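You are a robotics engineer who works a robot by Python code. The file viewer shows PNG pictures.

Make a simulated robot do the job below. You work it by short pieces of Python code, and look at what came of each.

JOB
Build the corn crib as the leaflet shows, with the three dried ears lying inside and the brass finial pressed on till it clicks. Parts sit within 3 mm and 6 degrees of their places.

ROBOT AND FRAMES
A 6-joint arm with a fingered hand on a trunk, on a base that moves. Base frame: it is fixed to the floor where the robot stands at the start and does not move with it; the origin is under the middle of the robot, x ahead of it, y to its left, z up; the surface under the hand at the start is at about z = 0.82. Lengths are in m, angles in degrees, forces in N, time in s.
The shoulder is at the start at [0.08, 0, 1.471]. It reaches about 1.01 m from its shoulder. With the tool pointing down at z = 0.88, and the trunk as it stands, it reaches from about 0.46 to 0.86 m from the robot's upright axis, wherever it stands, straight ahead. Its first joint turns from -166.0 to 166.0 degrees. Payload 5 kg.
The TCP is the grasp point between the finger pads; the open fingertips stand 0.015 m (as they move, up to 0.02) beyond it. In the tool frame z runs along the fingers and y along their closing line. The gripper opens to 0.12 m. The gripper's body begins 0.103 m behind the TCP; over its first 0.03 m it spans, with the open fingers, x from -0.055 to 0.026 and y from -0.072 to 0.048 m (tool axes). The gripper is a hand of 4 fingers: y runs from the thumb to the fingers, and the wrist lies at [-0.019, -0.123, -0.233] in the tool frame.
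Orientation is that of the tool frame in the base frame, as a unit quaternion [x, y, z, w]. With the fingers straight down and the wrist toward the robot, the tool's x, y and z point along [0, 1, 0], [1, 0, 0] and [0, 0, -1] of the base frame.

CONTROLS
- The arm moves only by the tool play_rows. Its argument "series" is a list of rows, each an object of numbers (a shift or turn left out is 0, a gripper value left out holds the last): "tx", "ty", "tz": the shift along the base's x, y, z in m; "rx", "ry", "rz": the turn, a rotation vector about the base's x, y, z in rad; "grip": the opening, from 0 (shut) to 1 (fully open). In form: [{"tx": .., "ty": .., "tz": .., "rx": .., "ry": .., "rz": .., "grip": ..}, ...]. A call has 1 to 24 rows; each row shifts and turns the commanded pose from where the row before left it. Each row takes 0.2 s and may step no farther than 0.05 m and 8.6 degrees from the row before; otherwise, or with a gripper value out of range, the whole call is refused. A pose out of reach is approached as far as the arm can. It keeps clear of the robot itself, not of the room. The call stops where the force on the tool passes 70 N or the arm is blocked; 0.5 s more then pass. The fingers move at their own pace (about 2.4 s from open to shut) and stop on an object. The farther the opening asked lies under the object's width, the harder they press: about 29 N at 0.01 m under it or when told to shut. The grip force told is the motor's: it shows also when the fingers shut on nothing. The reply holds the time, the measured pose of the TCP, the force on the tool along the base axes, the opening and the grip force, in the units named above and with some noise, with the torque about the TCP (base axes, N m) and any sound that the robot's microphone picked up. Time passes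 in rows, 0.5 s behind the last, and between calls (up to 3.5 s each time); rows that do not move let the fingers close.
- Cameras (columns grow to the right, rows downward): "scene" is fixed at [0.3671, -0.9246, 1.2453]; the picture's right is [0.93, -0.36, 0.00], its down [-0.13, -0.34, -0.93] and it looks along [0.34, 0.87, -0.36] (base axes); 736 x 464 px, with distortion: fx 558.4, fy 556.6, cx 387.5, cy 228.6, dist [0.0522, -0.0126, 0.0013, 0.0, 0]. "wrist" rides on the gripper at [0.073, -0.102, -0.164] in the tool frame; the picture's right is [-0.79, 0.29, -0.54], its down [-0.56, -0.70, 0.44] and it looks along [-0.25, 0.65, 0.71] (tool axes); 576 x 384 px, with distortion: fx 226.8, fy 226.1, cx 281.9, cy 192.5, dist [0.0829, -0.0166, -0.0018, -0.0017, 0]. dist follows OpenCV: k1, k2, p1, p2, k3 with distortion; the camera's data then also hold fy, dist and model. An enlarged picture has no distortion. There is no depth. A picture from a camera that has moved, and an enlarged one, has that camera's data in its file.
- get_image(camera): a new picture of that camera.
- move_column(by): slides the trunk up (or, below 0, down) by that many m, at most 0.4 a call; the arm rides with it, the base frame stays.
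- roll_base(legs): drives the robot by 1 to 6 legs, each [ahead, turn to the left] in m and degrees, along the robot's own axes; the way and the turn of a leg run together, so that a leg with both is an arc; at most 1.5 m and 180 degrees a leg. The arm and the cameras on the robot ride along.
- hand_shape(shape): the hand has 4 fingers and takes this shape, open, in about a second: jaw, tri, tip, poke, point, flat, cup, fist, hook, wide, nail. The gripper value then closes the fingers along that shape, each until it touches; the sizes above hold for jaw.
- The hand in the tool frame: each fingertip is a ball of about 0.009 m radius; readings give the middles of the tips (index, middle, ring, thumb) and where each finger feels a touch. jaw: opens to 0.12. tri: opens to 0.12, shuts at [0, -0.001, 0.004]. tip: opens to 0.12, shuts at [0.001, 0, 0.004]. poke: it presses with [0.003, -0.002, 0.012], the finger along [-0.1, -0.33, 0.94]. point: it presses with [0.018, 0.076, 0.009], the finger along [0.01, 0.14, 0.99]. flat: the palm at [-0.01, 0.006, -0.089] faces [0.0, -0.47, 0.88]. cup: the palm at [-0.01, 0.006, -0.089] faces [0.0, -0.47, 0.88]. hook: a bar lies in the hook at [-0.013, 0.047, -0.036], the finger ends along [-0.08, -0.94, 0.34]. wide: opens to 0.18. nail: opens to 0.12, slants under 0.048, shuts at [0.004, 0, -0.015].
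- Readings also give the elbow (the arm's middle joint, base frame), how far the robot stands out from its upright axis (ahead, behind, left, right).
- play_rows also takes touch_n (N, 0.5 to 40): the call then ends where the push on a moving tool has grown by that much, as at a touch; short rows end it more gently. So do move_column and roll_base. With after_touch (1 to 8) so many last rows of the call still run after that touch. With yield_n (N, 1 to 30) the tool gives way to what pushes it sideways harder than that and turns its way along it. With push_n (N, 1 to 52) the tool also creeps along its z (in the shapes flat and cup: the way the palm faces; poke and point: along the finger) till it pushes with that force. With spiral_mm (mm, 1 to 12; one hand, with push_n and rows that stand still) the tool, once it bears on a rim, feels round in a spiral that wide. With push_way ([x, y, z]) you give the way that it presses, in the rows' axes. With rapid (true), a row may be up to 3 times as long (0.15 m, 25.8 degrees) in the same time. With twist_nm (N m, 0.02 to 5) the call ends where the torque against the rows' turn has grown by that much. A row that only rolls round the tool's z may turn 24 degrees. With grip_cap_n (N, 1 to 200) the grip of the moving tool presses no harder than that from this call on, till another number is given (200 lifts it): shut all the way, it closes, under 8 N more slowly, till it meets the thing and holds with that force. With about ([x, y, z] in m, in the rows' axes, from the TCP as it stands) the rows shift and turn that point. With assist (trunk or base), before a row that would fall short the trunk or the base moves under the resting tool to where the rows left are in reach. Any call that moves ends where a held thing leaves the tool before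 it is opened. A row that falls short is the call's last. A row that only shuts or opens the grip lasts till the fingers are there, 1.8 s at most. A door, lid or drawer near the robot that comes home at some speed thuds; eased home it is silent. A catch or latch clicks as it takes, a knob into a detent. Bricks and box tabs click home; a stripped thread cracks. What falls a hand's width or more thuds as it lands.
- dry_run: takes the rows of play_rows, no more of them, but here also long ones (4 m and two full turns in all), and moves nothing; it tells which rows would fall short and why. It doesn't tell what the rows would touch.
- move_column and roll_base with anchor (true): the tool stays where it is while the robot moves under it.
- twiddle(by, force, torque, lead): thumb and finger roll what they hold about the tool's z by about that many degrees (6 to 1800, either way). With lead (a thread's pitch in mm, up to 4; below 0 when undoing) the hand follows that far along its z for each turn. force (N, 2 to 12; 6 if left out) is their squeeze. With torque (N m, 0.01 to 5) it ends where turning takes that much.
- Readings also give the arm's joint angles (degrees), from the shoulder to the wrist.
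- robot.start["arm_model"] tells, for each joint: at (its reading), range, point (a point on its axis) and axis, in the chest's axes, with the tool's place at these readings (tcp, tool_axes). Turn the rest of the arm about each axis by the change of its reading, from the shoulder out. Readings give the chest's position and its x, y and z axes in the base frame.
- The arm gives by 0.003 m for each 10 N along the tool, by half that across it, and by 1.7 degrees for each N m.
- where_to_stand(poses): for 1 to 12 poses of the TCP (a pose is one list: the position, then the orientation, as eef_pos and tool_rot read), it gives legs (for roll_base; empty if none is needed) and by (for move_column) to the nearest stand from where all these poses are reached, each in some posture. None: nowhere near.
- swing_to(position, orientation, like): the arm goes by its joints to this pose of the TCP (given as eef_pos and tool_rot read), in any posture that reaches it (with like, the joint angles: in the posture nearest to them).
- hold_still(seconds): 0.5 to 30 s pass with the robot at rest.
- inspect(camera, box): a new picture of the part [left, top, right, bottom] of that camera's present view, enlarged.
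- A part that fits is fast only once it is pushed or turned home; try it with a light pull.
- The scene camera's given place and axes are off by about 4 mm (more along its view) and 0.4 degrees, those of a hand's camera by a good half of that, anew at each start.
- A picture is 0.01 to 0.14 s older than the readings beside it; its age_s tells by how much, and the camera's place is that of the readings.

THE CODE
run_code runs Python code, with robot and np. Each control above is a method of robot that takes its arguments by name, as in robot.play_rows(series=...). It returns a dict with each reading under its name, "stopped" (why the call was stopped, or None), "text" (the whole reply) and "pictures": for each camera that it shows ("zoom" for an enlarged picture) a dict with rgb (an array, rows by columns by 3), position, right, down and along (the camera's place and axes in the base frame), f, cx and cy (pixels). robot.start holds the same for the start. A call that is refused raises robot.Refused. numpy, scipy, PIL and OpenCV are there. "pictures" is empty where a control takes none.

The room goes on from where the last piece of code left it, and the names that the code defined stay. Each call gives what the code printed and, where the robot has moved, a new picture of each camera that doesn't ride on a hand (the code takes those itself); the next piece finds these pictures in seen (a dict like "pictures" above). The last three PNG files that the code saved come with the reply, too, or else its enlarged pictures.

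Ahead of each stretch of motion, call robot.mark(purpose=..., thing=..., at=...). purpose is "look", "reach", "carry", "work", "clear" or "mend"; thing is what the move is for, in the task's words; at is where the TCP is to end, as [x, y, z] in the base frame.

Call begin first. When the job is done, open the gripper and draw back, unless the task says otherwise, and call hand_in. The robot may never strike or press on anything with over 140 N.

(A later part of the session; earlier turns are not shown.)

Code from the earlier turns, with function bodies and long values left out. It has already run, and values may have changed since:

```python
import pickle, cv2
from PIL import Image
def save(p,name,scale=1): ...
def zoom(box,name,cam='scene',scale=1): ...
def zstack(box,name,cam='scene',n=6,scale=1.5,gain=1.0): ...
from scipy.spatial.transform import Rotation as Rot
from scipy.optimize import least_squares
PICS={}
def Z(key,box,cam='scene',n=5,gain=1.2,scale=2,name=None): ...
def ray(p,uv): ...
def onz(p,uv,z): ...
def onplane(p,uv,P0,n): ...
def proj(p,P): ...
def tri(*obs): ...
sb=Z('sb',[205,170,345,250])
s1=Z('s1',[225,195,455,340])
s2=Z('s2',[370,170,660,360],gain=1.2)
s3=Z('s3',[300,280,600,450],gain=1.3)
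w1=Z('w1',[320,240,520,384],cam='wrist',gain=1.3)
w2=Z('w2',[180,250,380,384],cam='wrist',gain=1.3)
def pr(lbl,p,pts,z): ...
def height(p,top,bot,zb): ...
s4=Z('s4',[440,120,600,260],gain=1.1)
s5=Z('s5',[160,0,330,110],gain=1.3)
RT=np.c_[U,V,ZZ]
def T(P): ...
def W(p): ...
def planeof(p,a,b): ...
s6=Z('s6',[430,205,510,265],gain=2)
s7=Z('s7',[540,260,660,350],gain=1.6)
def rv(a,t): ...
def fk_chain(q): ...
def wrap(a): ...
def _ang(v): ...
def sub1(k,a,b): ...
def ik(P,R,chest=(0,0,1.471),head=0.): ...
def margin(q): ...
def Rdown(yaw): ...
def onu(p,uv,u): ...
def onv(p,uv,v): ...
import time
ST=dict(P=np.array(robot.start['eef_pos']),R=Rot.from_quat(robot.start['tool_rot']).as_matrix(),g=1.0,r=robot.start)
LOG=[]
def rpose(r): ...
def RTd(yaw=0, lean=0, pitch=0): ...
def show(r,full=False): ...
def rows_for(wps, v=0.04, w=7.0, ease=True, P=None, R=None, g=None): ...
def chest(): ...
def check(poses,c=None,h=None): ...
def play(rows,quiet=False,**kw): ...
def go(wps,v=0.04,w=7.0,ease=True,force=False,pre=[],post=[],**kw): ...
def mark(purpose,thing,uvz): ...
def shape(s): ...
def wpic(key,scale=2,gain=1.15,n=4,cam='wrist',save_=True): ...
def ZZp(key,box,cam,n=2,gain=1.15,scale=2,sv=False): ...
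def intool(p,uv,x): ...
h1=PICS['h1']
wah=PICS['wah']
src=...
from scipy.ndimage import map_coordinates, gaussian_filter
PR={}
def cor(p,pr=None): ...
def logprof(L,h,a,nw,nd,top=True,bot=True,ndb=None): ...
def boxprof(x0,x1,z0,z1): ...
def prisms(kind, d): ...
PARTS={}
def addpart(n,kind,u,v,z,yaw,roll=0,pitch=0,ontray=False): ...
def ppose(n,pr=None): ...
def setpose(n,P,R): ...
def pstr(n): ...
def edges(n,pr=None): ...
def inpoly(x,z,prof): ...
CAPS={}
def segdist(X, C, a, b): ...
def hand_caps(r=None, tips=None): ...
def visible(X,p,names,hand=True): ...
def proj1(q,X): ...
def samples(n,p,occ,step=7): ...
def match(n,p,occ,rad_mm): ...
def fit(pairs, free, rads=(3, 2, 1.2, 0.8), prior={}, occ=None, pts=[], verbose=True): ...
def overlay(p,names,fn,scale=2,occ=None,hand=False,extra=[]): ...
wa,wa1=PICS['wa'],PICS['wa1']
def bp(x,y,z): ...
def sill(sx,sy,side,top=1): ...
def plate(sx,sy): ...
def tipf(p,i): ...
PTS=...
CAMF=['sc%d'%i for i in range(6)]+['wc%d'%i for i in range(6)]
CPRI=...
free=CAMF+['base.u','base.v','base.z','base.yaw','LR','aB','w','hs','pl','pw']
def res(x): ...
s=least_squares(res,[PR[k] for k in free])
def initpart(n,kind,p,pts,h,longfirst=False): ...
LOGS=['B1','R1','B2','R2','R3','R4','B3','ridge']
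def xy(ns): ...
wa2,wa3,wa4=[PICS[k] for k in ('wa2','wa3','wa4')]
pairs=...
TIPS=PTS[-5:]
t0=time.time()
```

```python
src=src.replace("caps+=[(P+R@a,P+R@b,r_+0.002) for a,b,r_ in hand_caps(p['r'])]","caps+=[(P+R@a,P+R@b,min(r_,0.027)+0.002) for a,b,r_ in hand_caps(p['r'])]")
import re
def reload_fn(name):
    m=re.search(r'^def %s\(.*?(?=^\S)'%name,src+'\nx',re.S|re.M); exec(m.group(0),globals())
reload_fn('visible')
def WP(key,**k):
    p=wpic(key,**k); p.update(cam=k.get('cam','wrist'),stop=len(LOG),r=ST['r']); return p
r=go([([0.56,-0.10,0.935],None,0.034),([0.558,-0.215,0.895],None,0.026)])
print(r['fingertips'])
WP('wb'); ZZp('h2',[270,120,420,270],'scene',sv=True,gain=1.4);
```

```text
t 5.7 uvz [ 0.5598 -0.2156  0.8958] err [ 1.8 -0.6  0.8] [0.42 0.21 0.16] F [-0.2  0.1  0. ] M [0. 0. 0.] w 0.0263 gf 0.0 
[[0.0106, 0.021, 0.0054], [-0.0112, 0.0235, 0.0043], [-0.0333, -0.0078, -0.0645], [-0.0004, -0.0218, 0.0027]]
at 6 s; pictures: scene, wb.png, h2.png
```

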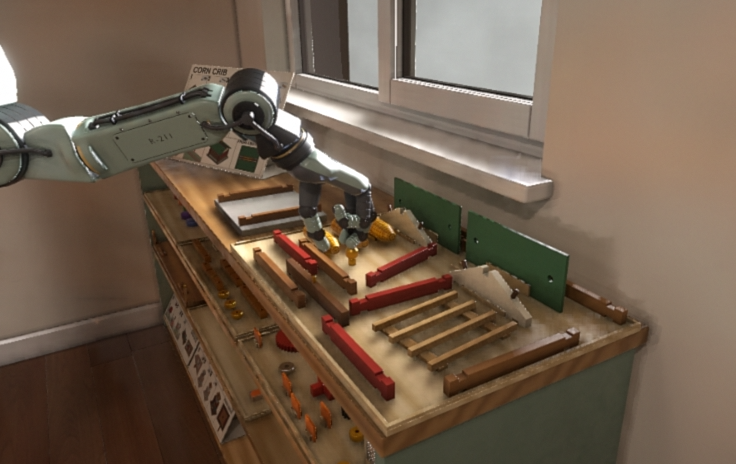

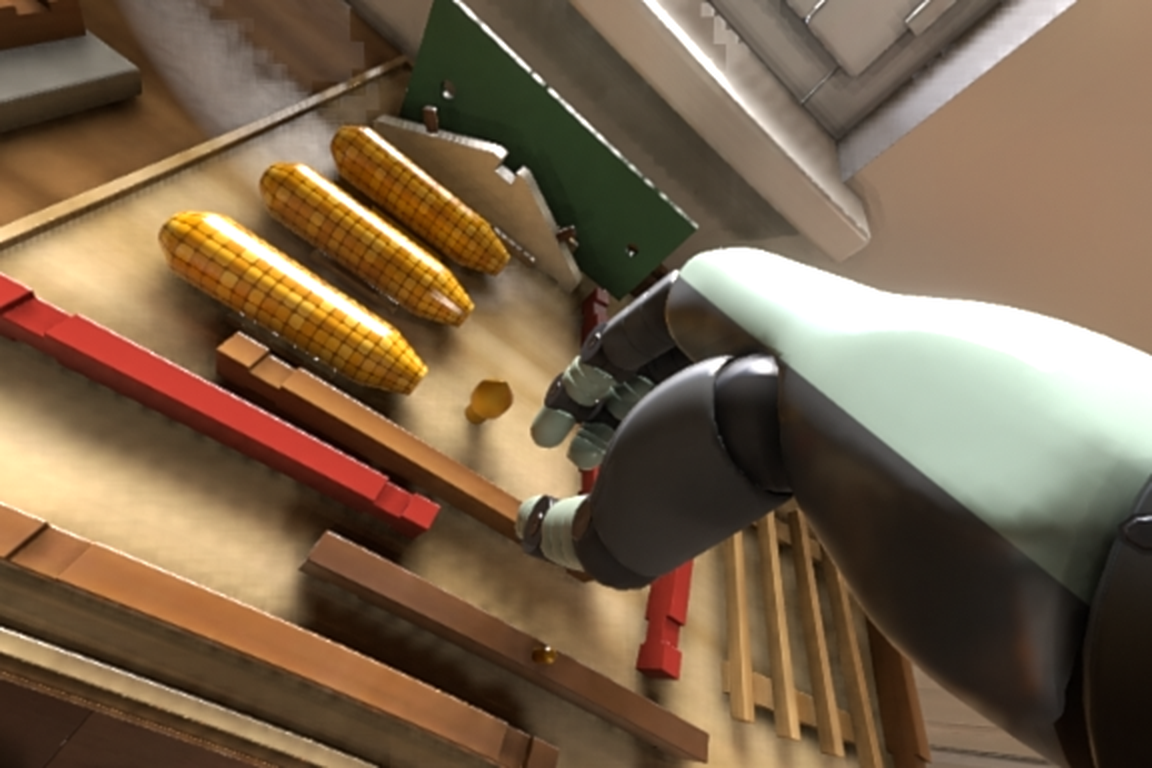

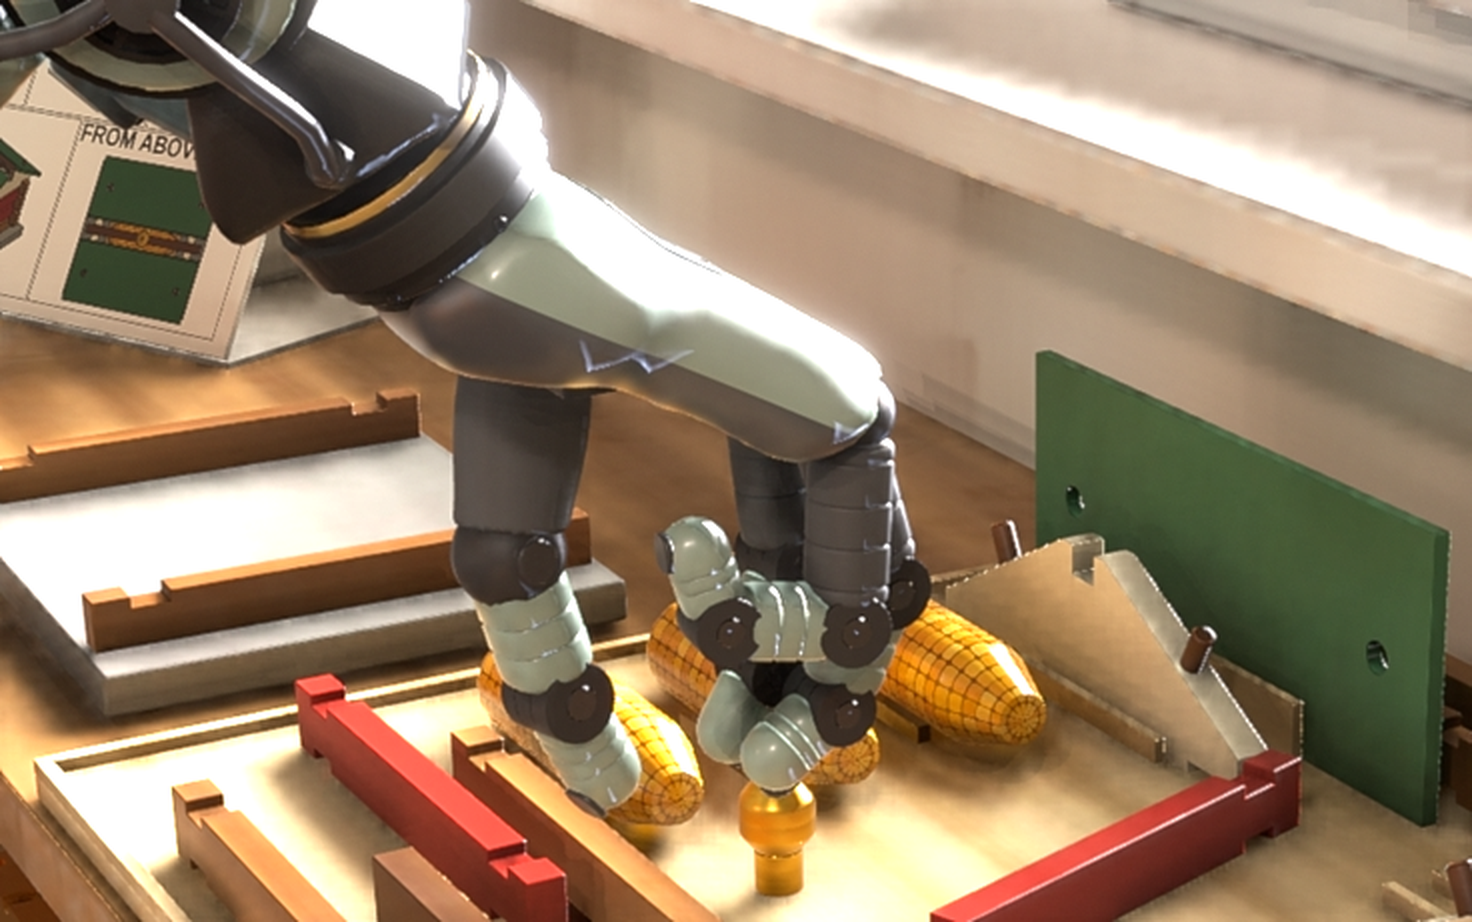

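```python
def tiles(key,boxes,cam='wrist',**k): return [ZZp(key+'_%d'%i,b,cam,**k) for i,b in enumerate(boxes)]
wbT=tiles('wb',[[0,0,210,140],[0,120,240,280],[0,230,230,384],[180,240,400,384],[300,240,500,384],[160,0,370,160],[280,0,480,150],[220,150,380,310]])
h2=PICS['h2']
def stp(p): 
    ks=['st%d_%d'%(p['stop'],i) for i in range(6)]
    for k,s in zip(ks,[.25,.25,.25,.07,.07,.07]): CPRI[k]=(0,s); PR.setdefault(k,0.)
    return ks
STF=stp(w2)+stp(wa)+stp(PICS['wb'])
TIPS2=TIPS+[(h2,(777,757),tipf(h2,1),6),(h2,(603,775),tipf(h2,3),6),(h2,(695,548),tipf(h2,2),6)]
ALL=LOGS+['floor','base']
pairs=[(sb,['base']),(w2,['base']),(wa1,['base']),(wa2,['base']),(wa3,['base']),(s1,LOGS),(s3,LOGS+['floor']),(w1,['R2','R3']),(wa4,['R2','R3','R1','B2'])]+[(p,ALL) for p in wbT[:5]]
DIMF=['base.z','ztray','w','h','LB','LR','aB','aR','nw','nd','hs','pl','pw','hr','fl','fp','fh','fw']
fit(pairs,CAMF+STF+xy(ALL)+DIMF,rads=(3,2,1.2,0.8),prior=CPRI,pts=TIPS2)
print({k:round(PR[k],2) for k in STF})
def intool(p,uv,x):
    P,R=rpose(p['r']); X=onplane(cor(p),uv,P+R@[x,0,0],R[:,0]); return np.round(R.T@(X-P)*1000,1)
for p,l,uv,x in [(h2,'mid PIP',(904,592),-0.021),(h2,'mid DIP',(846,712),-0.021),(h2,'mid tip',(777,757),-0.0112),(h2,'th MCP',(538,561),-0.011),(h2,'th IP',(584,702),-0.010),(h2,'th tip',(603,775),0),(h2,'ring PIP',(857,635),-0.043),(h2,'ring DIP',(730,633),-0.043),(h2,'ring tip',(695,548),-0.033),(h2,'idx tip',(729,731),0.0106),(h2,'back',(880,375),-0.02),
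  (h1,'mid PIP',(995,638),-0.021),(h1,'mid DIP',(958,769),-0.021),(h1,'mid tip',(897,818),-0.012),(h1,'th MCP',(552,592),-0.011),(h1,'th IP',(570,753),-0.010)]: print(l,intool(p,uv,x))
overlay(wbT[7],ALL,'a.png',hand=True); overlay(wbT[5],ALL,'b.png'); overlay(wbT[6],[],'c.png');
```

```text
fit n=6043 med|res| 0.15 mm sc0=-1.36(1.11) sc1=5.54(0.74) sc2=-3.70(1.85) sc3=-0.10(0.03) sc4=0.15(0.05) sc5=0.24(0.03) wc0=-3.02(1.26) wc1=1.55(1.06) wc2=-1.12(0.64) wc3=0.26(0.06) wc4=0.30(0.06) wc5=-0.08(0.06) B1.u=472.70(0.73) B1.v=-171.79(1.43) B1.yaw=89.95(0.06) R1.u=533.34(0.72) R1.v=-93.80(1.42) R1.yaw=90.63(0.06) B2.u=557.99(0.72) B2.v=-175.16(1.42) B2.yaw=89.79(0.07) R2.u=673.69(0.74) R2.v=-241.99(1.44) R2.yaw=17.83(0.12) R3.u=613.56(0.76) R3.v=-334.34(1.44) R3.yaw=-1.60(0.12) R4.u=476.80(0.81) R4.v=-438.34(1.46) R4.yaw=89.75(0.08) B3.u=640.78(0.85) B3.v=-552.28(1.49) B3.yaw=-0.06(0.10) ridge.u=503.71(0.74) ridge.v=-253.00(1.45) ridge.yaw=90.07(0.06) floor.u=611.12(0.80) floor.v=-444.61(1.47) floor.yaw=7.08(0.12) base.u=579.50(0.73) base.v=170.03(1.41) base.yaw=-1.40(0.05) base.z=836.73(0.66) ztray=826.97(0.67) w=11.59(0.04) h=21.59(0.07) LB=210.97(0.31) LR=176.45(0.21) aB=85.59(0.08) aR=68.50(0.08) nw=13.83(0.09) nd=4.02(0.06) hs=17.68(0.09) pl=183.20(0.19) pw=225.14(0.23) hr=23.79(0.18) fl=156.48(0.46) fp=38.08(0.09) fh=16.52(0.14) fw=7.72(0.18)
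{'st0_0': 0.11, 'st0_1': 0.07, 'st0_2': -0.05, 'st0_3': -0.06, 'st0_4': 0.02, 'st0_5': -0.07, 'st2_0': -0.02, 'st2_1': -0.17, 'st2_2': 0.12, 'st2_3': 0.08, 'st2_4': 0.02, 'st2_5': -0.02, 'st3_0': -0.14, 'st3_1': 0.13, 'st3_2': -0.08, 'st3_3': 0.01, 'st3_4': -0.01, 'st3_5': 0.08}
mid PIP [-21.   57.3 -37.6]
mid DIP [-21.   39.5  -7.1]
mid tip [-11.2  23.9   6. ]
th MCP [-11.  -41.6 -61.1]
th IP [-10.  -30.4 -20.5]
th tip [ -0.  -21.5   5.4]
ring PIP [-43.   31.1 -37.8]
ring DIP [-43.   -4.7 -45.3]
ring tip [-33.   -8.8 -65.4]
idx tip [10.6 20.7  5.7]
back [-20.   51.3 -97.6]
mid PIP [-21.   67.7 -43.4]
mid DIP [-21.   54.8  -9.4]
mid tip [-12.   39.8   4. ]
th MCP [-11.  -47.7 -63.4]
th IP [-10.  -46.9 -21.8]
at 6 s; pictures: a.png, b.png, c.png
```

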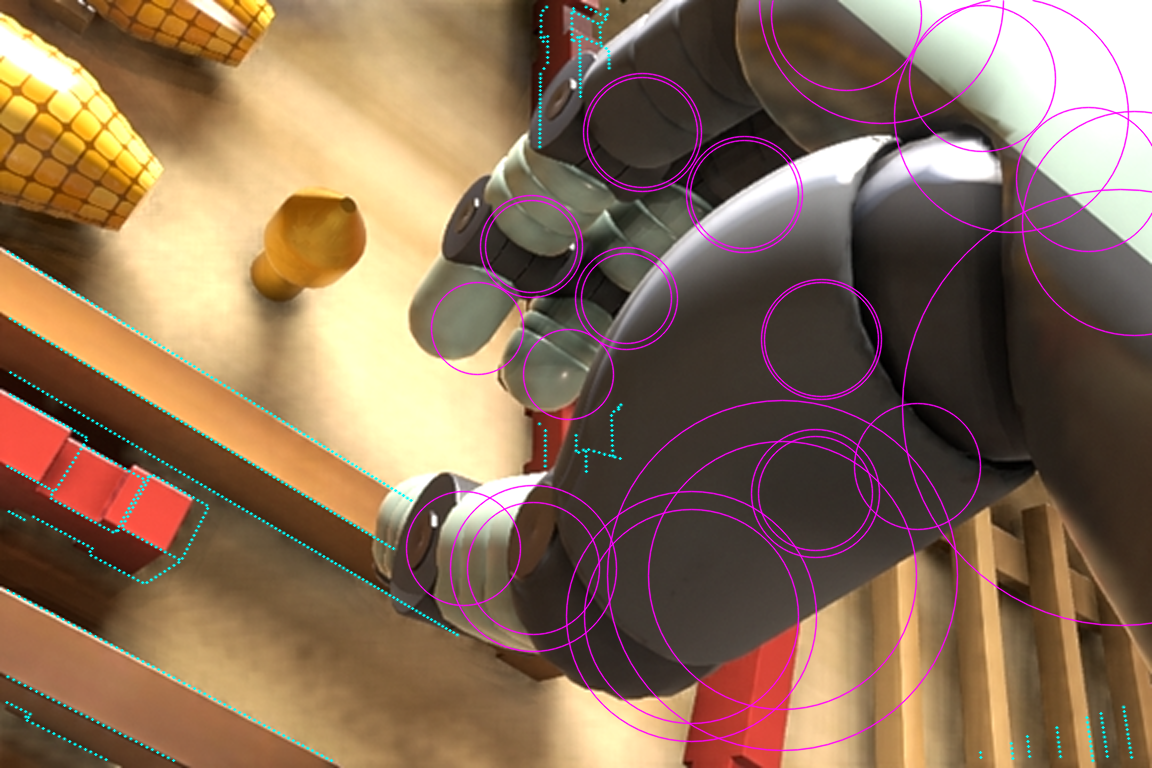

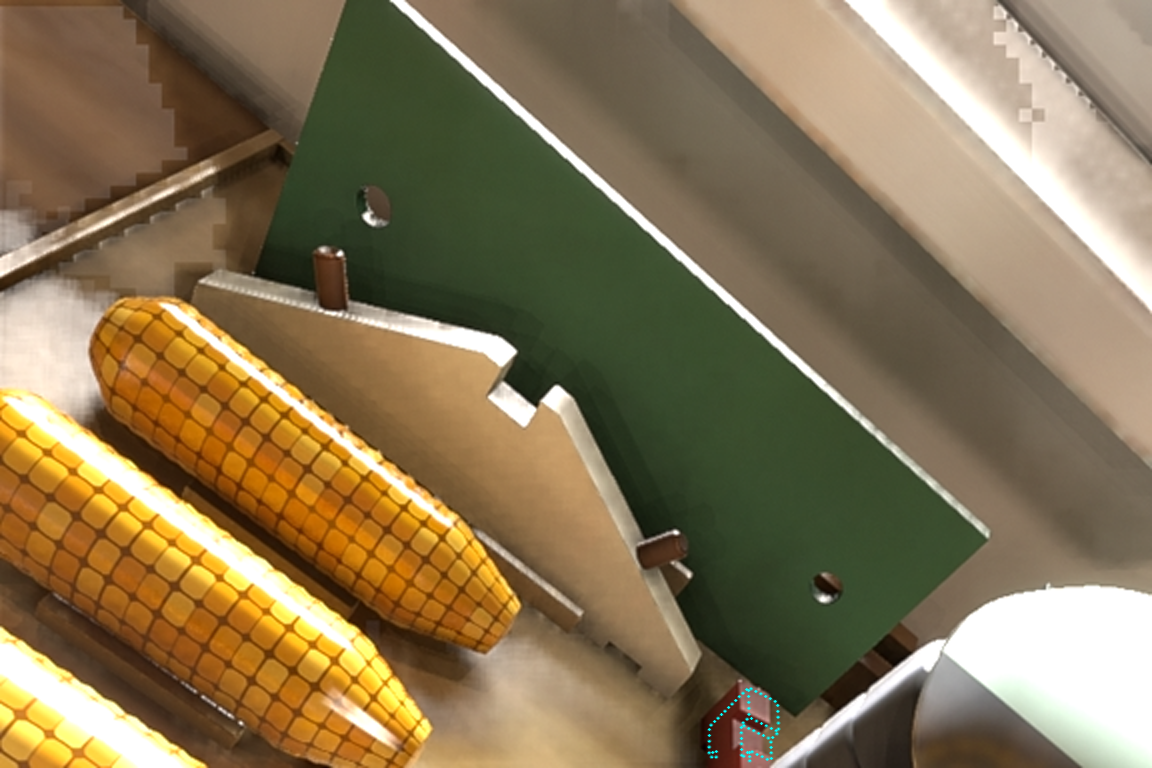

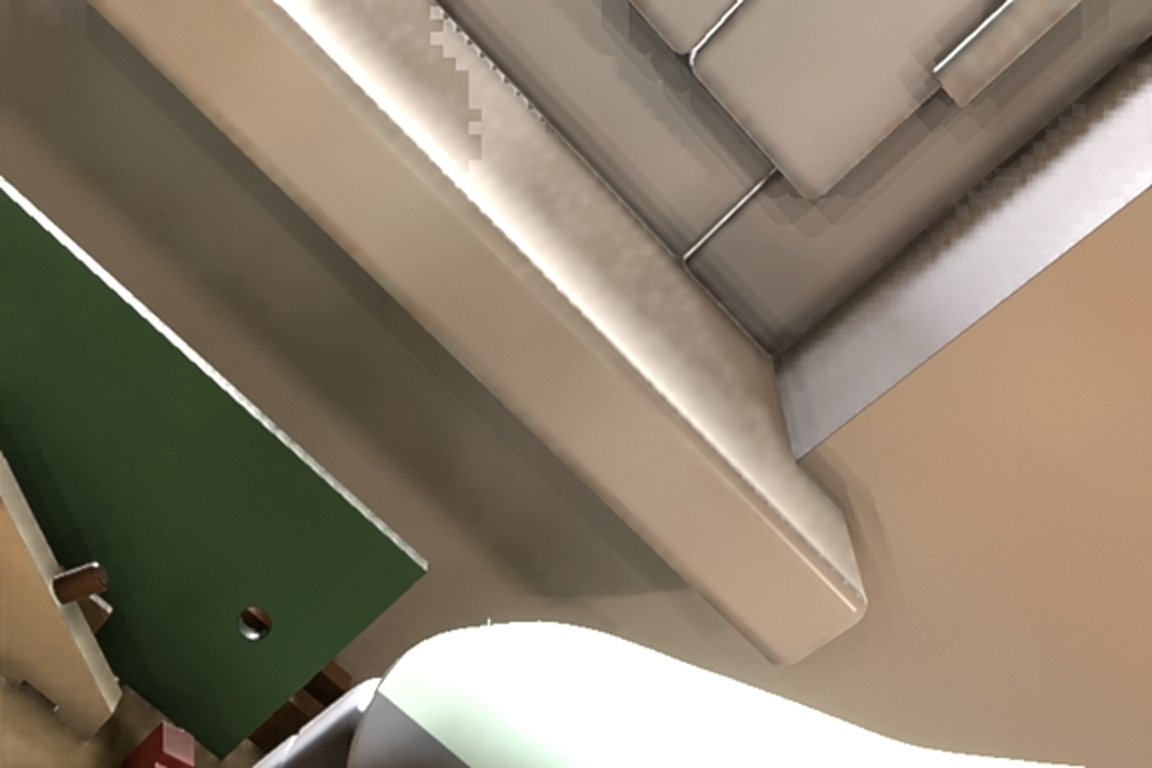

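```python
def lp(n,x,y,z):
    def f(pr):
        P,R=ppose(n,pr); L=pr['LR'] if PARTS[n]['kind']=='R' else pr['LB']; h=pr['hr'] if n=='ridge' else pr['h']
        return P+R@np.array([x*L/2,y*pr['w']/2,z*h])/1000
    return f
def fp(n): return lambda pr:W(np.array([pr[n+'.u'],pr[n+'.v'],pr[n+'.z']])/1000)
PR.update({'fin.u':608,'fin.v':-177,'fin.z':866,'bc.u':800,'bc.v':-228,'bc.z':918,'h1.u':800,'h1.v':-25,'h1.z':872})
wb7=wbT[7]; wah=PICS['wah']; wb=PICS['wb']
TIPW=[(wb7,(453,314),tipf(wb7,0),3),(wb7,(547,367),tipf(wb7,1),3),(wah,(408,312),tipf(wah,0),3),(wah,(477,359),tipf(wah,1),3)]
MAN=[(wb7,(193,497),lp('R1',-1,-1,1),2),(wb7,(171,540),lp('R1',-1,1,1),2),(s1,(590,430),lp('R1',-1,-1,1),1.5),(s1,(552,439),lp('R1',-1,1,1),1.5),(s1,(310,228),lp('R1',1,1,1),1.5),(s1,(347,221),lp('R1',1,-1,1),1.5),(wa4,(124,673),lp('R1',1,-1,1),2),(wa4,(65,666),lp('R1',1,-1,0),3),
(wb7,(346,205),fp('fin'),2),(s1,(808,308),fp('fin'),1.5),(w1,(564,674),fp('fin'),2),(wa4,(659,621),fp('fin'),2),
(wbT[5],(988,536),fp('bc'),2),(s2,(475,182),fp('bc'),1.5),
(wb,(329,531),lp('ridge',1,-1,1),1),(wb,(708,735),lp('ridge',-1,-1,1),1),(s1,(430,400),lp('ridge',1,-1,1),1.5),(s1,(790,737),lp('ridge',-1,-1,1),1.5),
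(wb,(238,331),lp('B2',1,-1,1),1),(s1,(508,274),lp('B2',1,-1,1),1.5),(wa4,(327,646),lp('B2',1,-1,1),2),(s1,(842,553),lp('B2',-1,-1,1),1.5)]
free=CAMF+STF+xy(['base','R1','ridge','B2'])+['base.z','ztray','LR','LB','aB','pl','pw']+[n+'.'+k for n in ('fin','bc') for k in 'uvz']
AL=PTS[:-5]+TIPS2+TIPW+MAN
def res(x):
    pr=dict(PR); pr.update(zip(free,x))
    return np.concatenate([(proj(cor(p,pr),fn(pr))[0]-uv)/sg for p,uv,fn,sg in AL]+[[(pr[k]-m)/s for k,(m,s) in CPRI.items()]])
old={k:PR[k] for k in PR}
s=least_squares(res,[PR[k] for k in free],loss='soft_l1'); PR.update(zip(free,map(float,s.x))); print({k:round(PR[k],2) for k in free}); print(np.round(s.fun,1))
sp=[(s1,LOGS),(s3,LOGS+['floor'])]
for n in ['B1','R2','R3','R4','B3','floor']:
    for k in 'uv': PR[n+'.'+k]+=PR['ridge.'+k]-old['ridge.'+k]
fit(sp,xy(LOGS+['floor']),rads=(3,1.5))
fit(pairs+[(wb7,ALL)],CAMF+STF+xy(ALL)+DIMF+[n+'.'+k for n in ('fin','bc') for k in 'uvz'],rads=(1.5,1.0,0.8),prior=CPRI,pts=TIPS2+TIPW+MAN[8:14])
print({k:round(PR[k],2) for k in STF})
overlay(wbT[7],ALL,'a.png',hand=True); overlay(wbT[1],ALL,'b.png'); overlay(wbT[3],ALL,'c.png');
```

```text
{'sc0': 1.89, 'sc1': 3.09, 'sc2': 0.97, 'sc3': -0.2, 'sc4': -0.09, 'sc5': 0.13, 'wc0': 1.4, 'wc1': 3.4, 'wc2': 0.44, 'wc3': 0.08, 'wc4': 0.03, 'wc5': -0.28, 'st0_0': 0.02, 'st0_1': 0.04, 'st0_2': -0.01, 'st0_3': -0.02, 'st0_4': 0.01, 'st0_5': -0.02, 'st2_0': -0.22, 'st2_1': -0.04, 'st2_2': 0.09, 'st2_3': 0.05, 'st2_4': -0.09, 'st2_5': 0.03, 'st3_0': 0.22, 'st3_1': 0.02, 'st3_2': -0.08, 'st3_3': -0.01, 'st3_4': 0.08, 'st3_5': -0.03, 'base.u': 577.66, 'base.v': 167.05, 'base.yaw': -1.15, 'R1.u': 533.01, 'R1.v': -96.11, 'R1.yaw': 90.96, 'ridge.u': 503.86, 'ridge.v': -253.68, 'ridge.yaw': 90.31, 'B2.u': 557.65, 'B2.v': -176.24, 'B2.yaw': 90.07, 'base.z':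 837.53, 'ztray': 828.0, 'LR': 175.86, 'LB': 208.73, 'aB': 84.69, 'pl': 182.92, 'pw': 222.29, 'fin.u': 606.27, 'fin.v': -179.38, 'fin.z': 868.02, 'bc.u': 789.19, 'bc.v': -240.39, 'bc.z': 919.34}
[-0.6 -0.3 -0.2 -0.1 -0.4 -0.1  0.4 -0.1 -0.1 -0.2  0.6  0.5  0.1  0.5 -0.9 -0.4  0.5  1.5  0.6  2.5 -0.5 -1.9 -0.  -1.3  0.  -1.3  0.1 -0.1 -0.7  0.2  0.3
 -0.6  0.3  0.3 -0.1  0.2  0.2  0.5  0.7 -0.5 -1.   0.2  0.1 -0.2  0.2  0.6 -0.   0.9 -0.3 -0.7  0.6 -0.   0.3  0.4  0.5  0.2 -0.6 -0.4 -0.2 -0.3 -0.1 -0.4
 -0.2 -1.   0.7  0.9  0.9  1.   0.4 -1.  -1.2 -0.  -1.1  1.3  1.  -0.4 -2.1  5.3  1.6 -0.3 -0.1  0.3 -0.2  0.5 -0.6  0.2  0.1 -0.4 -0.6 -0.7  0.7 -0.6 -0.9
  0.6  0.1 -0.  -0.1 -0.2 -0.   0.   0.  -0.  -0.9  0.1  1.2 -0.3  0.8  0.2 -0.3  0.2  0.1  0.1  0.3 -0.5  0.1  0.4 -0.1 -0.6  0.6  1.   0.2 -0.6 -0.3  0.4
  0.7  1.7  0.1  0.4  0.2 -1.4  0.1  0.2 -0.  -0.3  0.1 -0.2 -0.9 -0.1  0.4  0.7 -1.2  0.4  0.9  0.1 -0.3 -0.1  1.1 -0.4]
fit n=1942 med|res| 0.16 mm B1.u=472.71(0.11) B1.v=-172.59(0.27) B1.yaw=90.15(0.07) R1.u=532.90(0.12) R1.v=-95.22(0.35) R1.yaw=90.84(0.11) B2.u=557.81(0.12) B2.v=-175.72(0.23) B2.yaw=90.13(0.09) R2.u=673.37(0.18) R2.v=-241.23(0.18) R2.yaw=18.17(0.12) R3.u=613.99(0.13) R3.v=-333.15(0.12) R3.yaw=-1.30(0.10) R4.u=478.51(0.09) R4.v=-436.97(0.19) R4.yaw=90.01(0.07) B3.u=642.03(0.20) B3.v=-549.73(0.14) B3.yaw=0.05(0.10) ridge.u=504.20(0.10) ridge.v=-253.03(0.27) ridge.yaw=90.44(0.08) floor.u=612.72(0.14) floor.v=-442.47(0.11) floor.yaw=7.31(0.10)
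fit n=6840 med|res| 0.14 mm sc0=-1.18(0.90) sc1=5.26(0.60) sc2=-1.45(0.96) sc3=-0.11(0.03) sc4=0.11(0.04) sc5=0.24(0.03) wc0=0.76(0.38) wc1=3.88(0.39) wc2=-0.15(0.58) wc3=0.22(0.05) wc4=0.17(0.05) wc5=-0.13(0.06) B1.u=472.42(0.41) B1.v=-172.62(0.38) B1.yaw=90.01(0.05) R1.u=532.95(0.40) R1.v=-95.69(0.36) R1.yaw=90.70(0.05) B2.u=557.67(0.41) B2.v=-176.26(0.37) B2.yaw=89.79(0.06) R2.u=673.00(0.45) R2.v=-242.44(0.40) R2.yaw=17.78(0.11) R3.u=613.24(0.46) R3.v=-334.29(0.41) R3.yaw=-1.61(0.10) R4.u=476.89(0.51) R4.v=-438.04(0.48) R4.yaw=89.79(0.08) B3.u=640.27(0.57) B3.v=-551.64(0.54) B3.yaw=-0.09(0.10) ridge.u=503.52(0.43) ridge.v=-253.16(0.39) ridge.yaw=90.13(0.05) floor.u=611.41(0.51) floor.v=-443.33(0.47) floor.yaw=6.98(0.08) base.u=578.51(0.43) base.v=167.06(0.38) base.yaw=-1.31(0.05) base.z=837.74(0.45) ztray=827.53(0.46) w=11.58(0.03) h=21.56(0.06) LB=209.86(0.21) LR=175.82(0.16) aB=85.13(0.06) aR=68.13(0.06) nw=13.42(0.06) nd=4.04(0.05) hs=17.59(0.08) pl=182.20(0.16) pw=224.21(0.20) hr=23.79(0.15) fl=155.73(0.26) fp=38.04(0.07) fh=15.67(0.09) fw=8.04(0.14) fin.u=606.45(0.49) fin.v=-179.58(0.49) fin.z=867.66(0.55) bc.u=789.72(0.83) bc.v=-241.43(0.65) bc.z=919.33(0.65)
{'st0_0': 0.21, 'st0_1': 0.2, 'st0_2': 0.1, 'st0_3': -0.03, 'st0_4': -0.03, 'st0_5': -0.07, 'st2_0': -0.63, 'st2_1': -0.09, 'st2_2': 0.29, 'st2_3': 0.12, 'st2_4': -0.01, 'st2_5': -0.01, 'st3_0': 0.43, 'st3_1': -0.05, 'st3_2': -0.4, 'st3_3': -0.07, 'st3_4': 0.06, 'st3_5': 0.06}
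at 6 s; pictures: a.png, b.png, c.png
```

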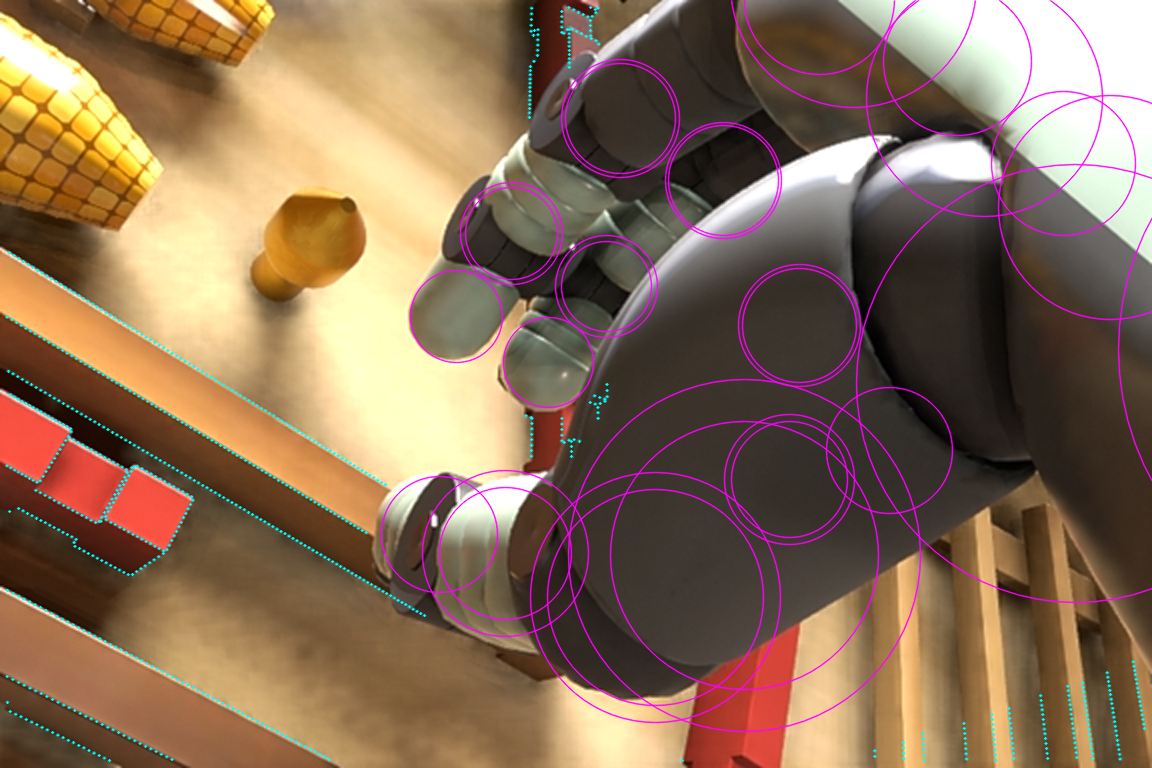

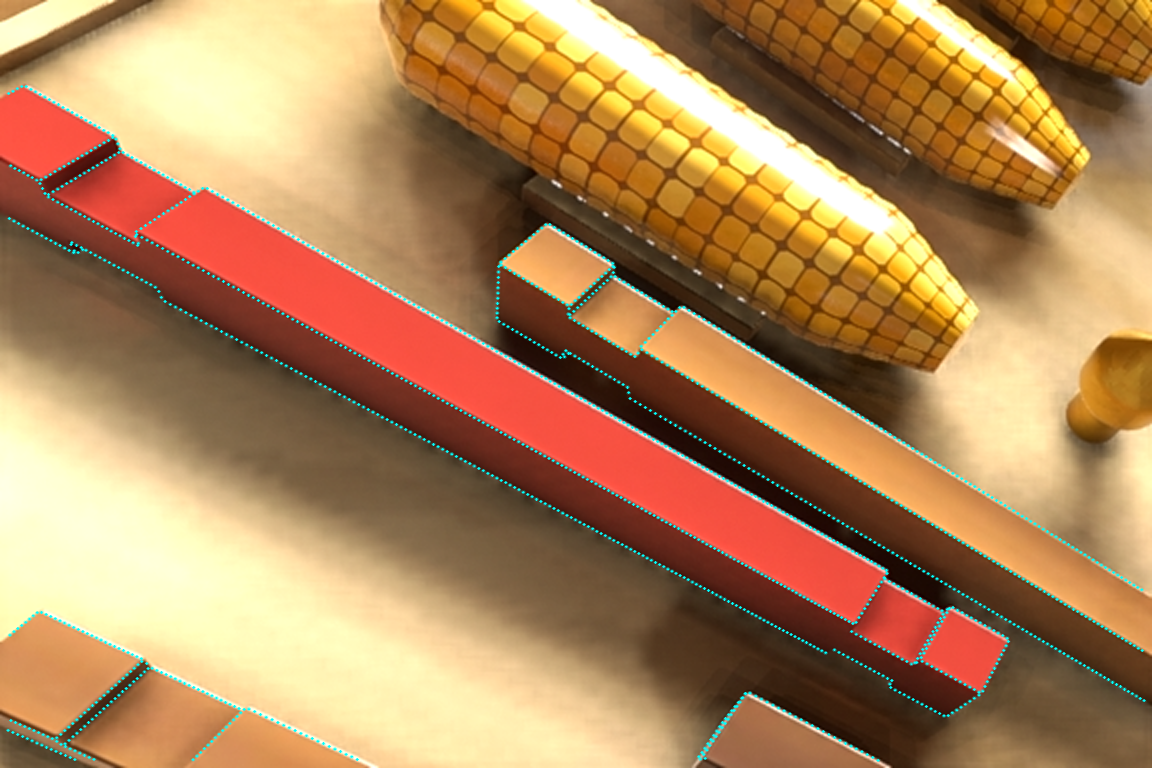

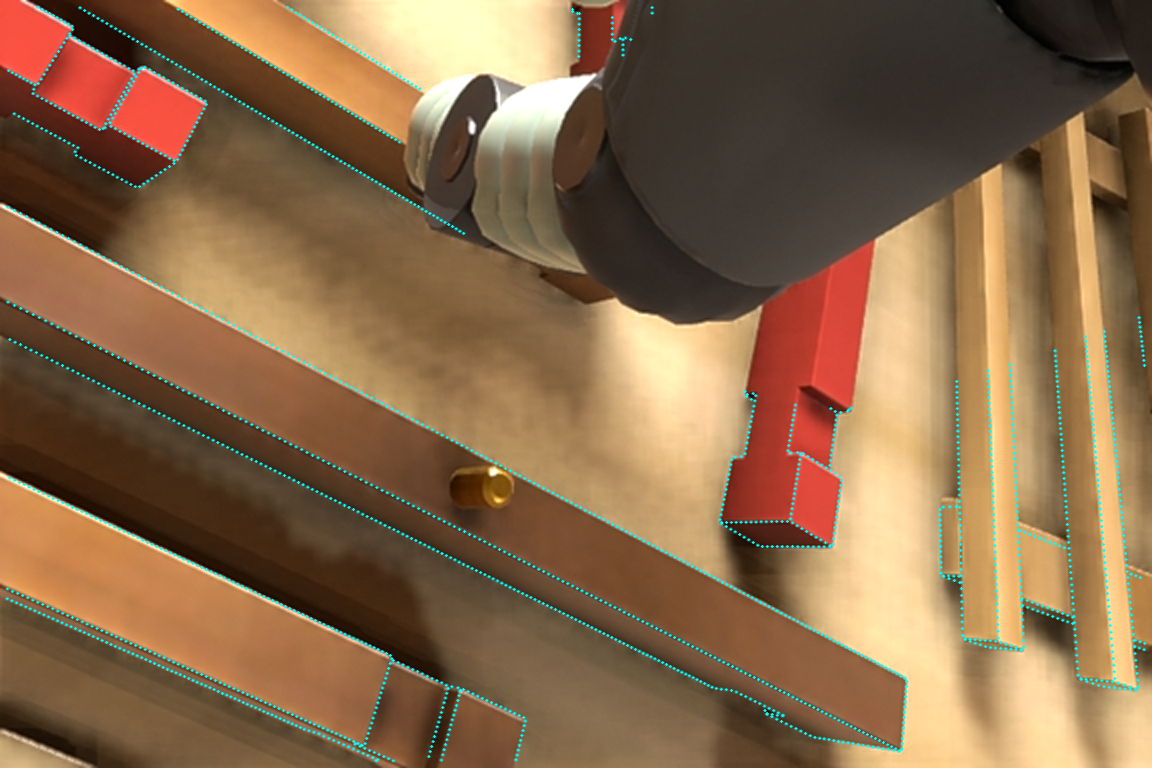

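```python
def triT(*obs):
    X,e=tri(*[(cor(p),uv) for p,uv in obs]); return np.round(T(X)*1000,1),e
w6=wbT[6]
print('sill top corner',triT((w6,(866,603)),(s4,(782,437))))
print('sill bottom corner',triT((w6,(785,667)),(s4,(773,548))))
print('sill back corner',triT((w6,(846,508)),(s4,(950,402))))
print('reveal',triT((w6,(797,461)),(s4,(873,376))))
def onzT(p,uv,z): return np.round(T(onz(cor(p),uv,z/1000))*1000,1)
def onuT(p,uv,u): return np.round(onu(cor(p),uv,u/1000)*1000,1)
def onvT(p,uv,v): return np.round(onv(cor(p),uv,v/1000)*1000,1)
zt=PR['ztray']
print(onzT(s2,(958,692),zt),onzT(s2,(465,408),zt),onzT(s2,(792,764),zt),onzT(s1,(1203,313),zt))
a=onzT(s2,(958,692),zt); b=onzT(s2,(465,408),zt); g=onzT(s2,(792,764),zt)
addpart('P2','board',a[0]+3,a[1]+111,45.5,90,ontray=True); addpart('P1','board',b[0]+2,b[1]+111,45.5,90,ontray=True)
addpart('G2','gable',g[0]+5.5,g[1]+88,0,90,ontray=True)
c=onuT(s1,(1127,92),onzT(s1,(1203,313),zt)[0]+4.5); addpart('G1','gable',c[0]+5.7,c[1],0,90,ontray=True)
PR.update(bl=222,bw=91,gH=54)
g1,g2=PICS['g1'],PICS['g2']; BG=['P1','P2','G1','G2']
fit([(s2,BG),(g1,BG),(g2,BG),(wbT[5],['P1','G1']),(h2,['P1','G1'])],xy(BG)+['bl','bw','bt','gH','ge','gt','gn','P1.z','P2.z','P1.roll','P2.roll'],rads=(3,2,1.2,0.8),occ=['R2','R3','floor'],prior={'P2.roll':(0,1),'P2.z':(45.5,.3),'P1.z':(45.5,.3)})
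overlay(s2,BG,'a.png',occ=['R2','R3','floor']); overlay(wbT[5],BG,'b.png');
print('B5 top', [onzT(s6,uv,zt+21.5) for uv in [(638,479),(633,537),(680,525)]], 'bottom',[onzT(s6,uv,zt) for uv in [(624,702),(670,725)]])
print('B6 top', [onzT(s6,uv,zt+21.5) for uv in [(599,326),(690,371),(597,377),(687,422)]])
print('B4 top', [onzT(s7,uv,zt+21.5) for uv in [(402,241),(406,202),(966,528),(1017,508)]])
print('tray',[onzT(s7,uv,zt+7) for uv in [(1148,640),(1115,624),(1010,570)]],onzT(s3,(428,768),zt+7),onzT(s1,(40,310),zt+7),onzT(wbT[5],(277,131),zt+7))
print('table corner',onzT(s7,(1227,682),823.5),onzT(s3,(415,820),823.5))
```

```text
sill top corner (array([ 833.8, -352.7,  979.3]), [0.0, 0.0])
sill bottom corner (array([ 832.1, -354.9,  952.4]), [0.6, 0.6])
sill back corner (array([ 891.6, -351.8,  980.3]), [1.2, 1.2])
reveal (array([ 889.5, -327.3,  980.6]), [0.5, 0.5])
[ 790.1 -485.1  827.5] [ 792.1 -238.5  827.5] [ 717.9 -489.8  827.5] [ 749.1 -158.9  827.5]
fit n=1479 med|res| 0.12 mm P1.u=792.45(0.37) P1.v=-129.76(0.55) P1.yaw=89.79(0.10) P2.u=792.06(0.50) P2.v=-374.56(0.53) P2.yaw=89.83(0.12) G1.u=758.53(0.11) G1.v=-109.39(0.14) G1.yaw=89.94(0.10) G2.u=721.71(0.11) G2.v=-402.61(0.12) G2.yaw=89.94(0.08) bl=220.99(0.56) bw=92.34(0.22) bt=5.22(0.20) gH=54.25(0.09) ge=14.23(0.11) gt=13.01(0.22) gn=9.93(0.14) P1.z=45.66(0.22) P2.z=45.50(0.29) P1.roll=-0.18(0.20) P2.roll=-0.17(0.25)
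B5 top [array([ 821. , -217.3,  849. ]), array([ 809. , -231.7,  849. ]), array([ 816.2, -231.6,  849. ])] bottom [array([ 808.9, -231.7,  827.5]), array([ 809.3, -240. ,  827.5])]
B6 top [array([ 848.9, -173.6,  849. ]), array([ 849., -192.,  849.]), array([ 837.7, -187.6,  849. ]), array([ 837.8, -205.5,  849. ])]
B4 top [array([ 836.2, -451.2,  849. ]), array([ 846.7, -442.3,  849. ]), array([ 836. , -551.7,  849. ]), array([ 846.6, -551.7,  849. ])]
tray [array([ 854.7, -569. ,  834.5]), array([ 854.5, -563.9,  834.5]), array([ 854.6, -546.9,  834.5])] [ 446.  -569.1  834.5] [447.3   7.1 834.5] [856.8  10.7 834.5]
table corner [ 871.9 -570.8  823.5] [ 441.9 -570.4  823.5]
at 6 s; pictures: a.png, b.png
```

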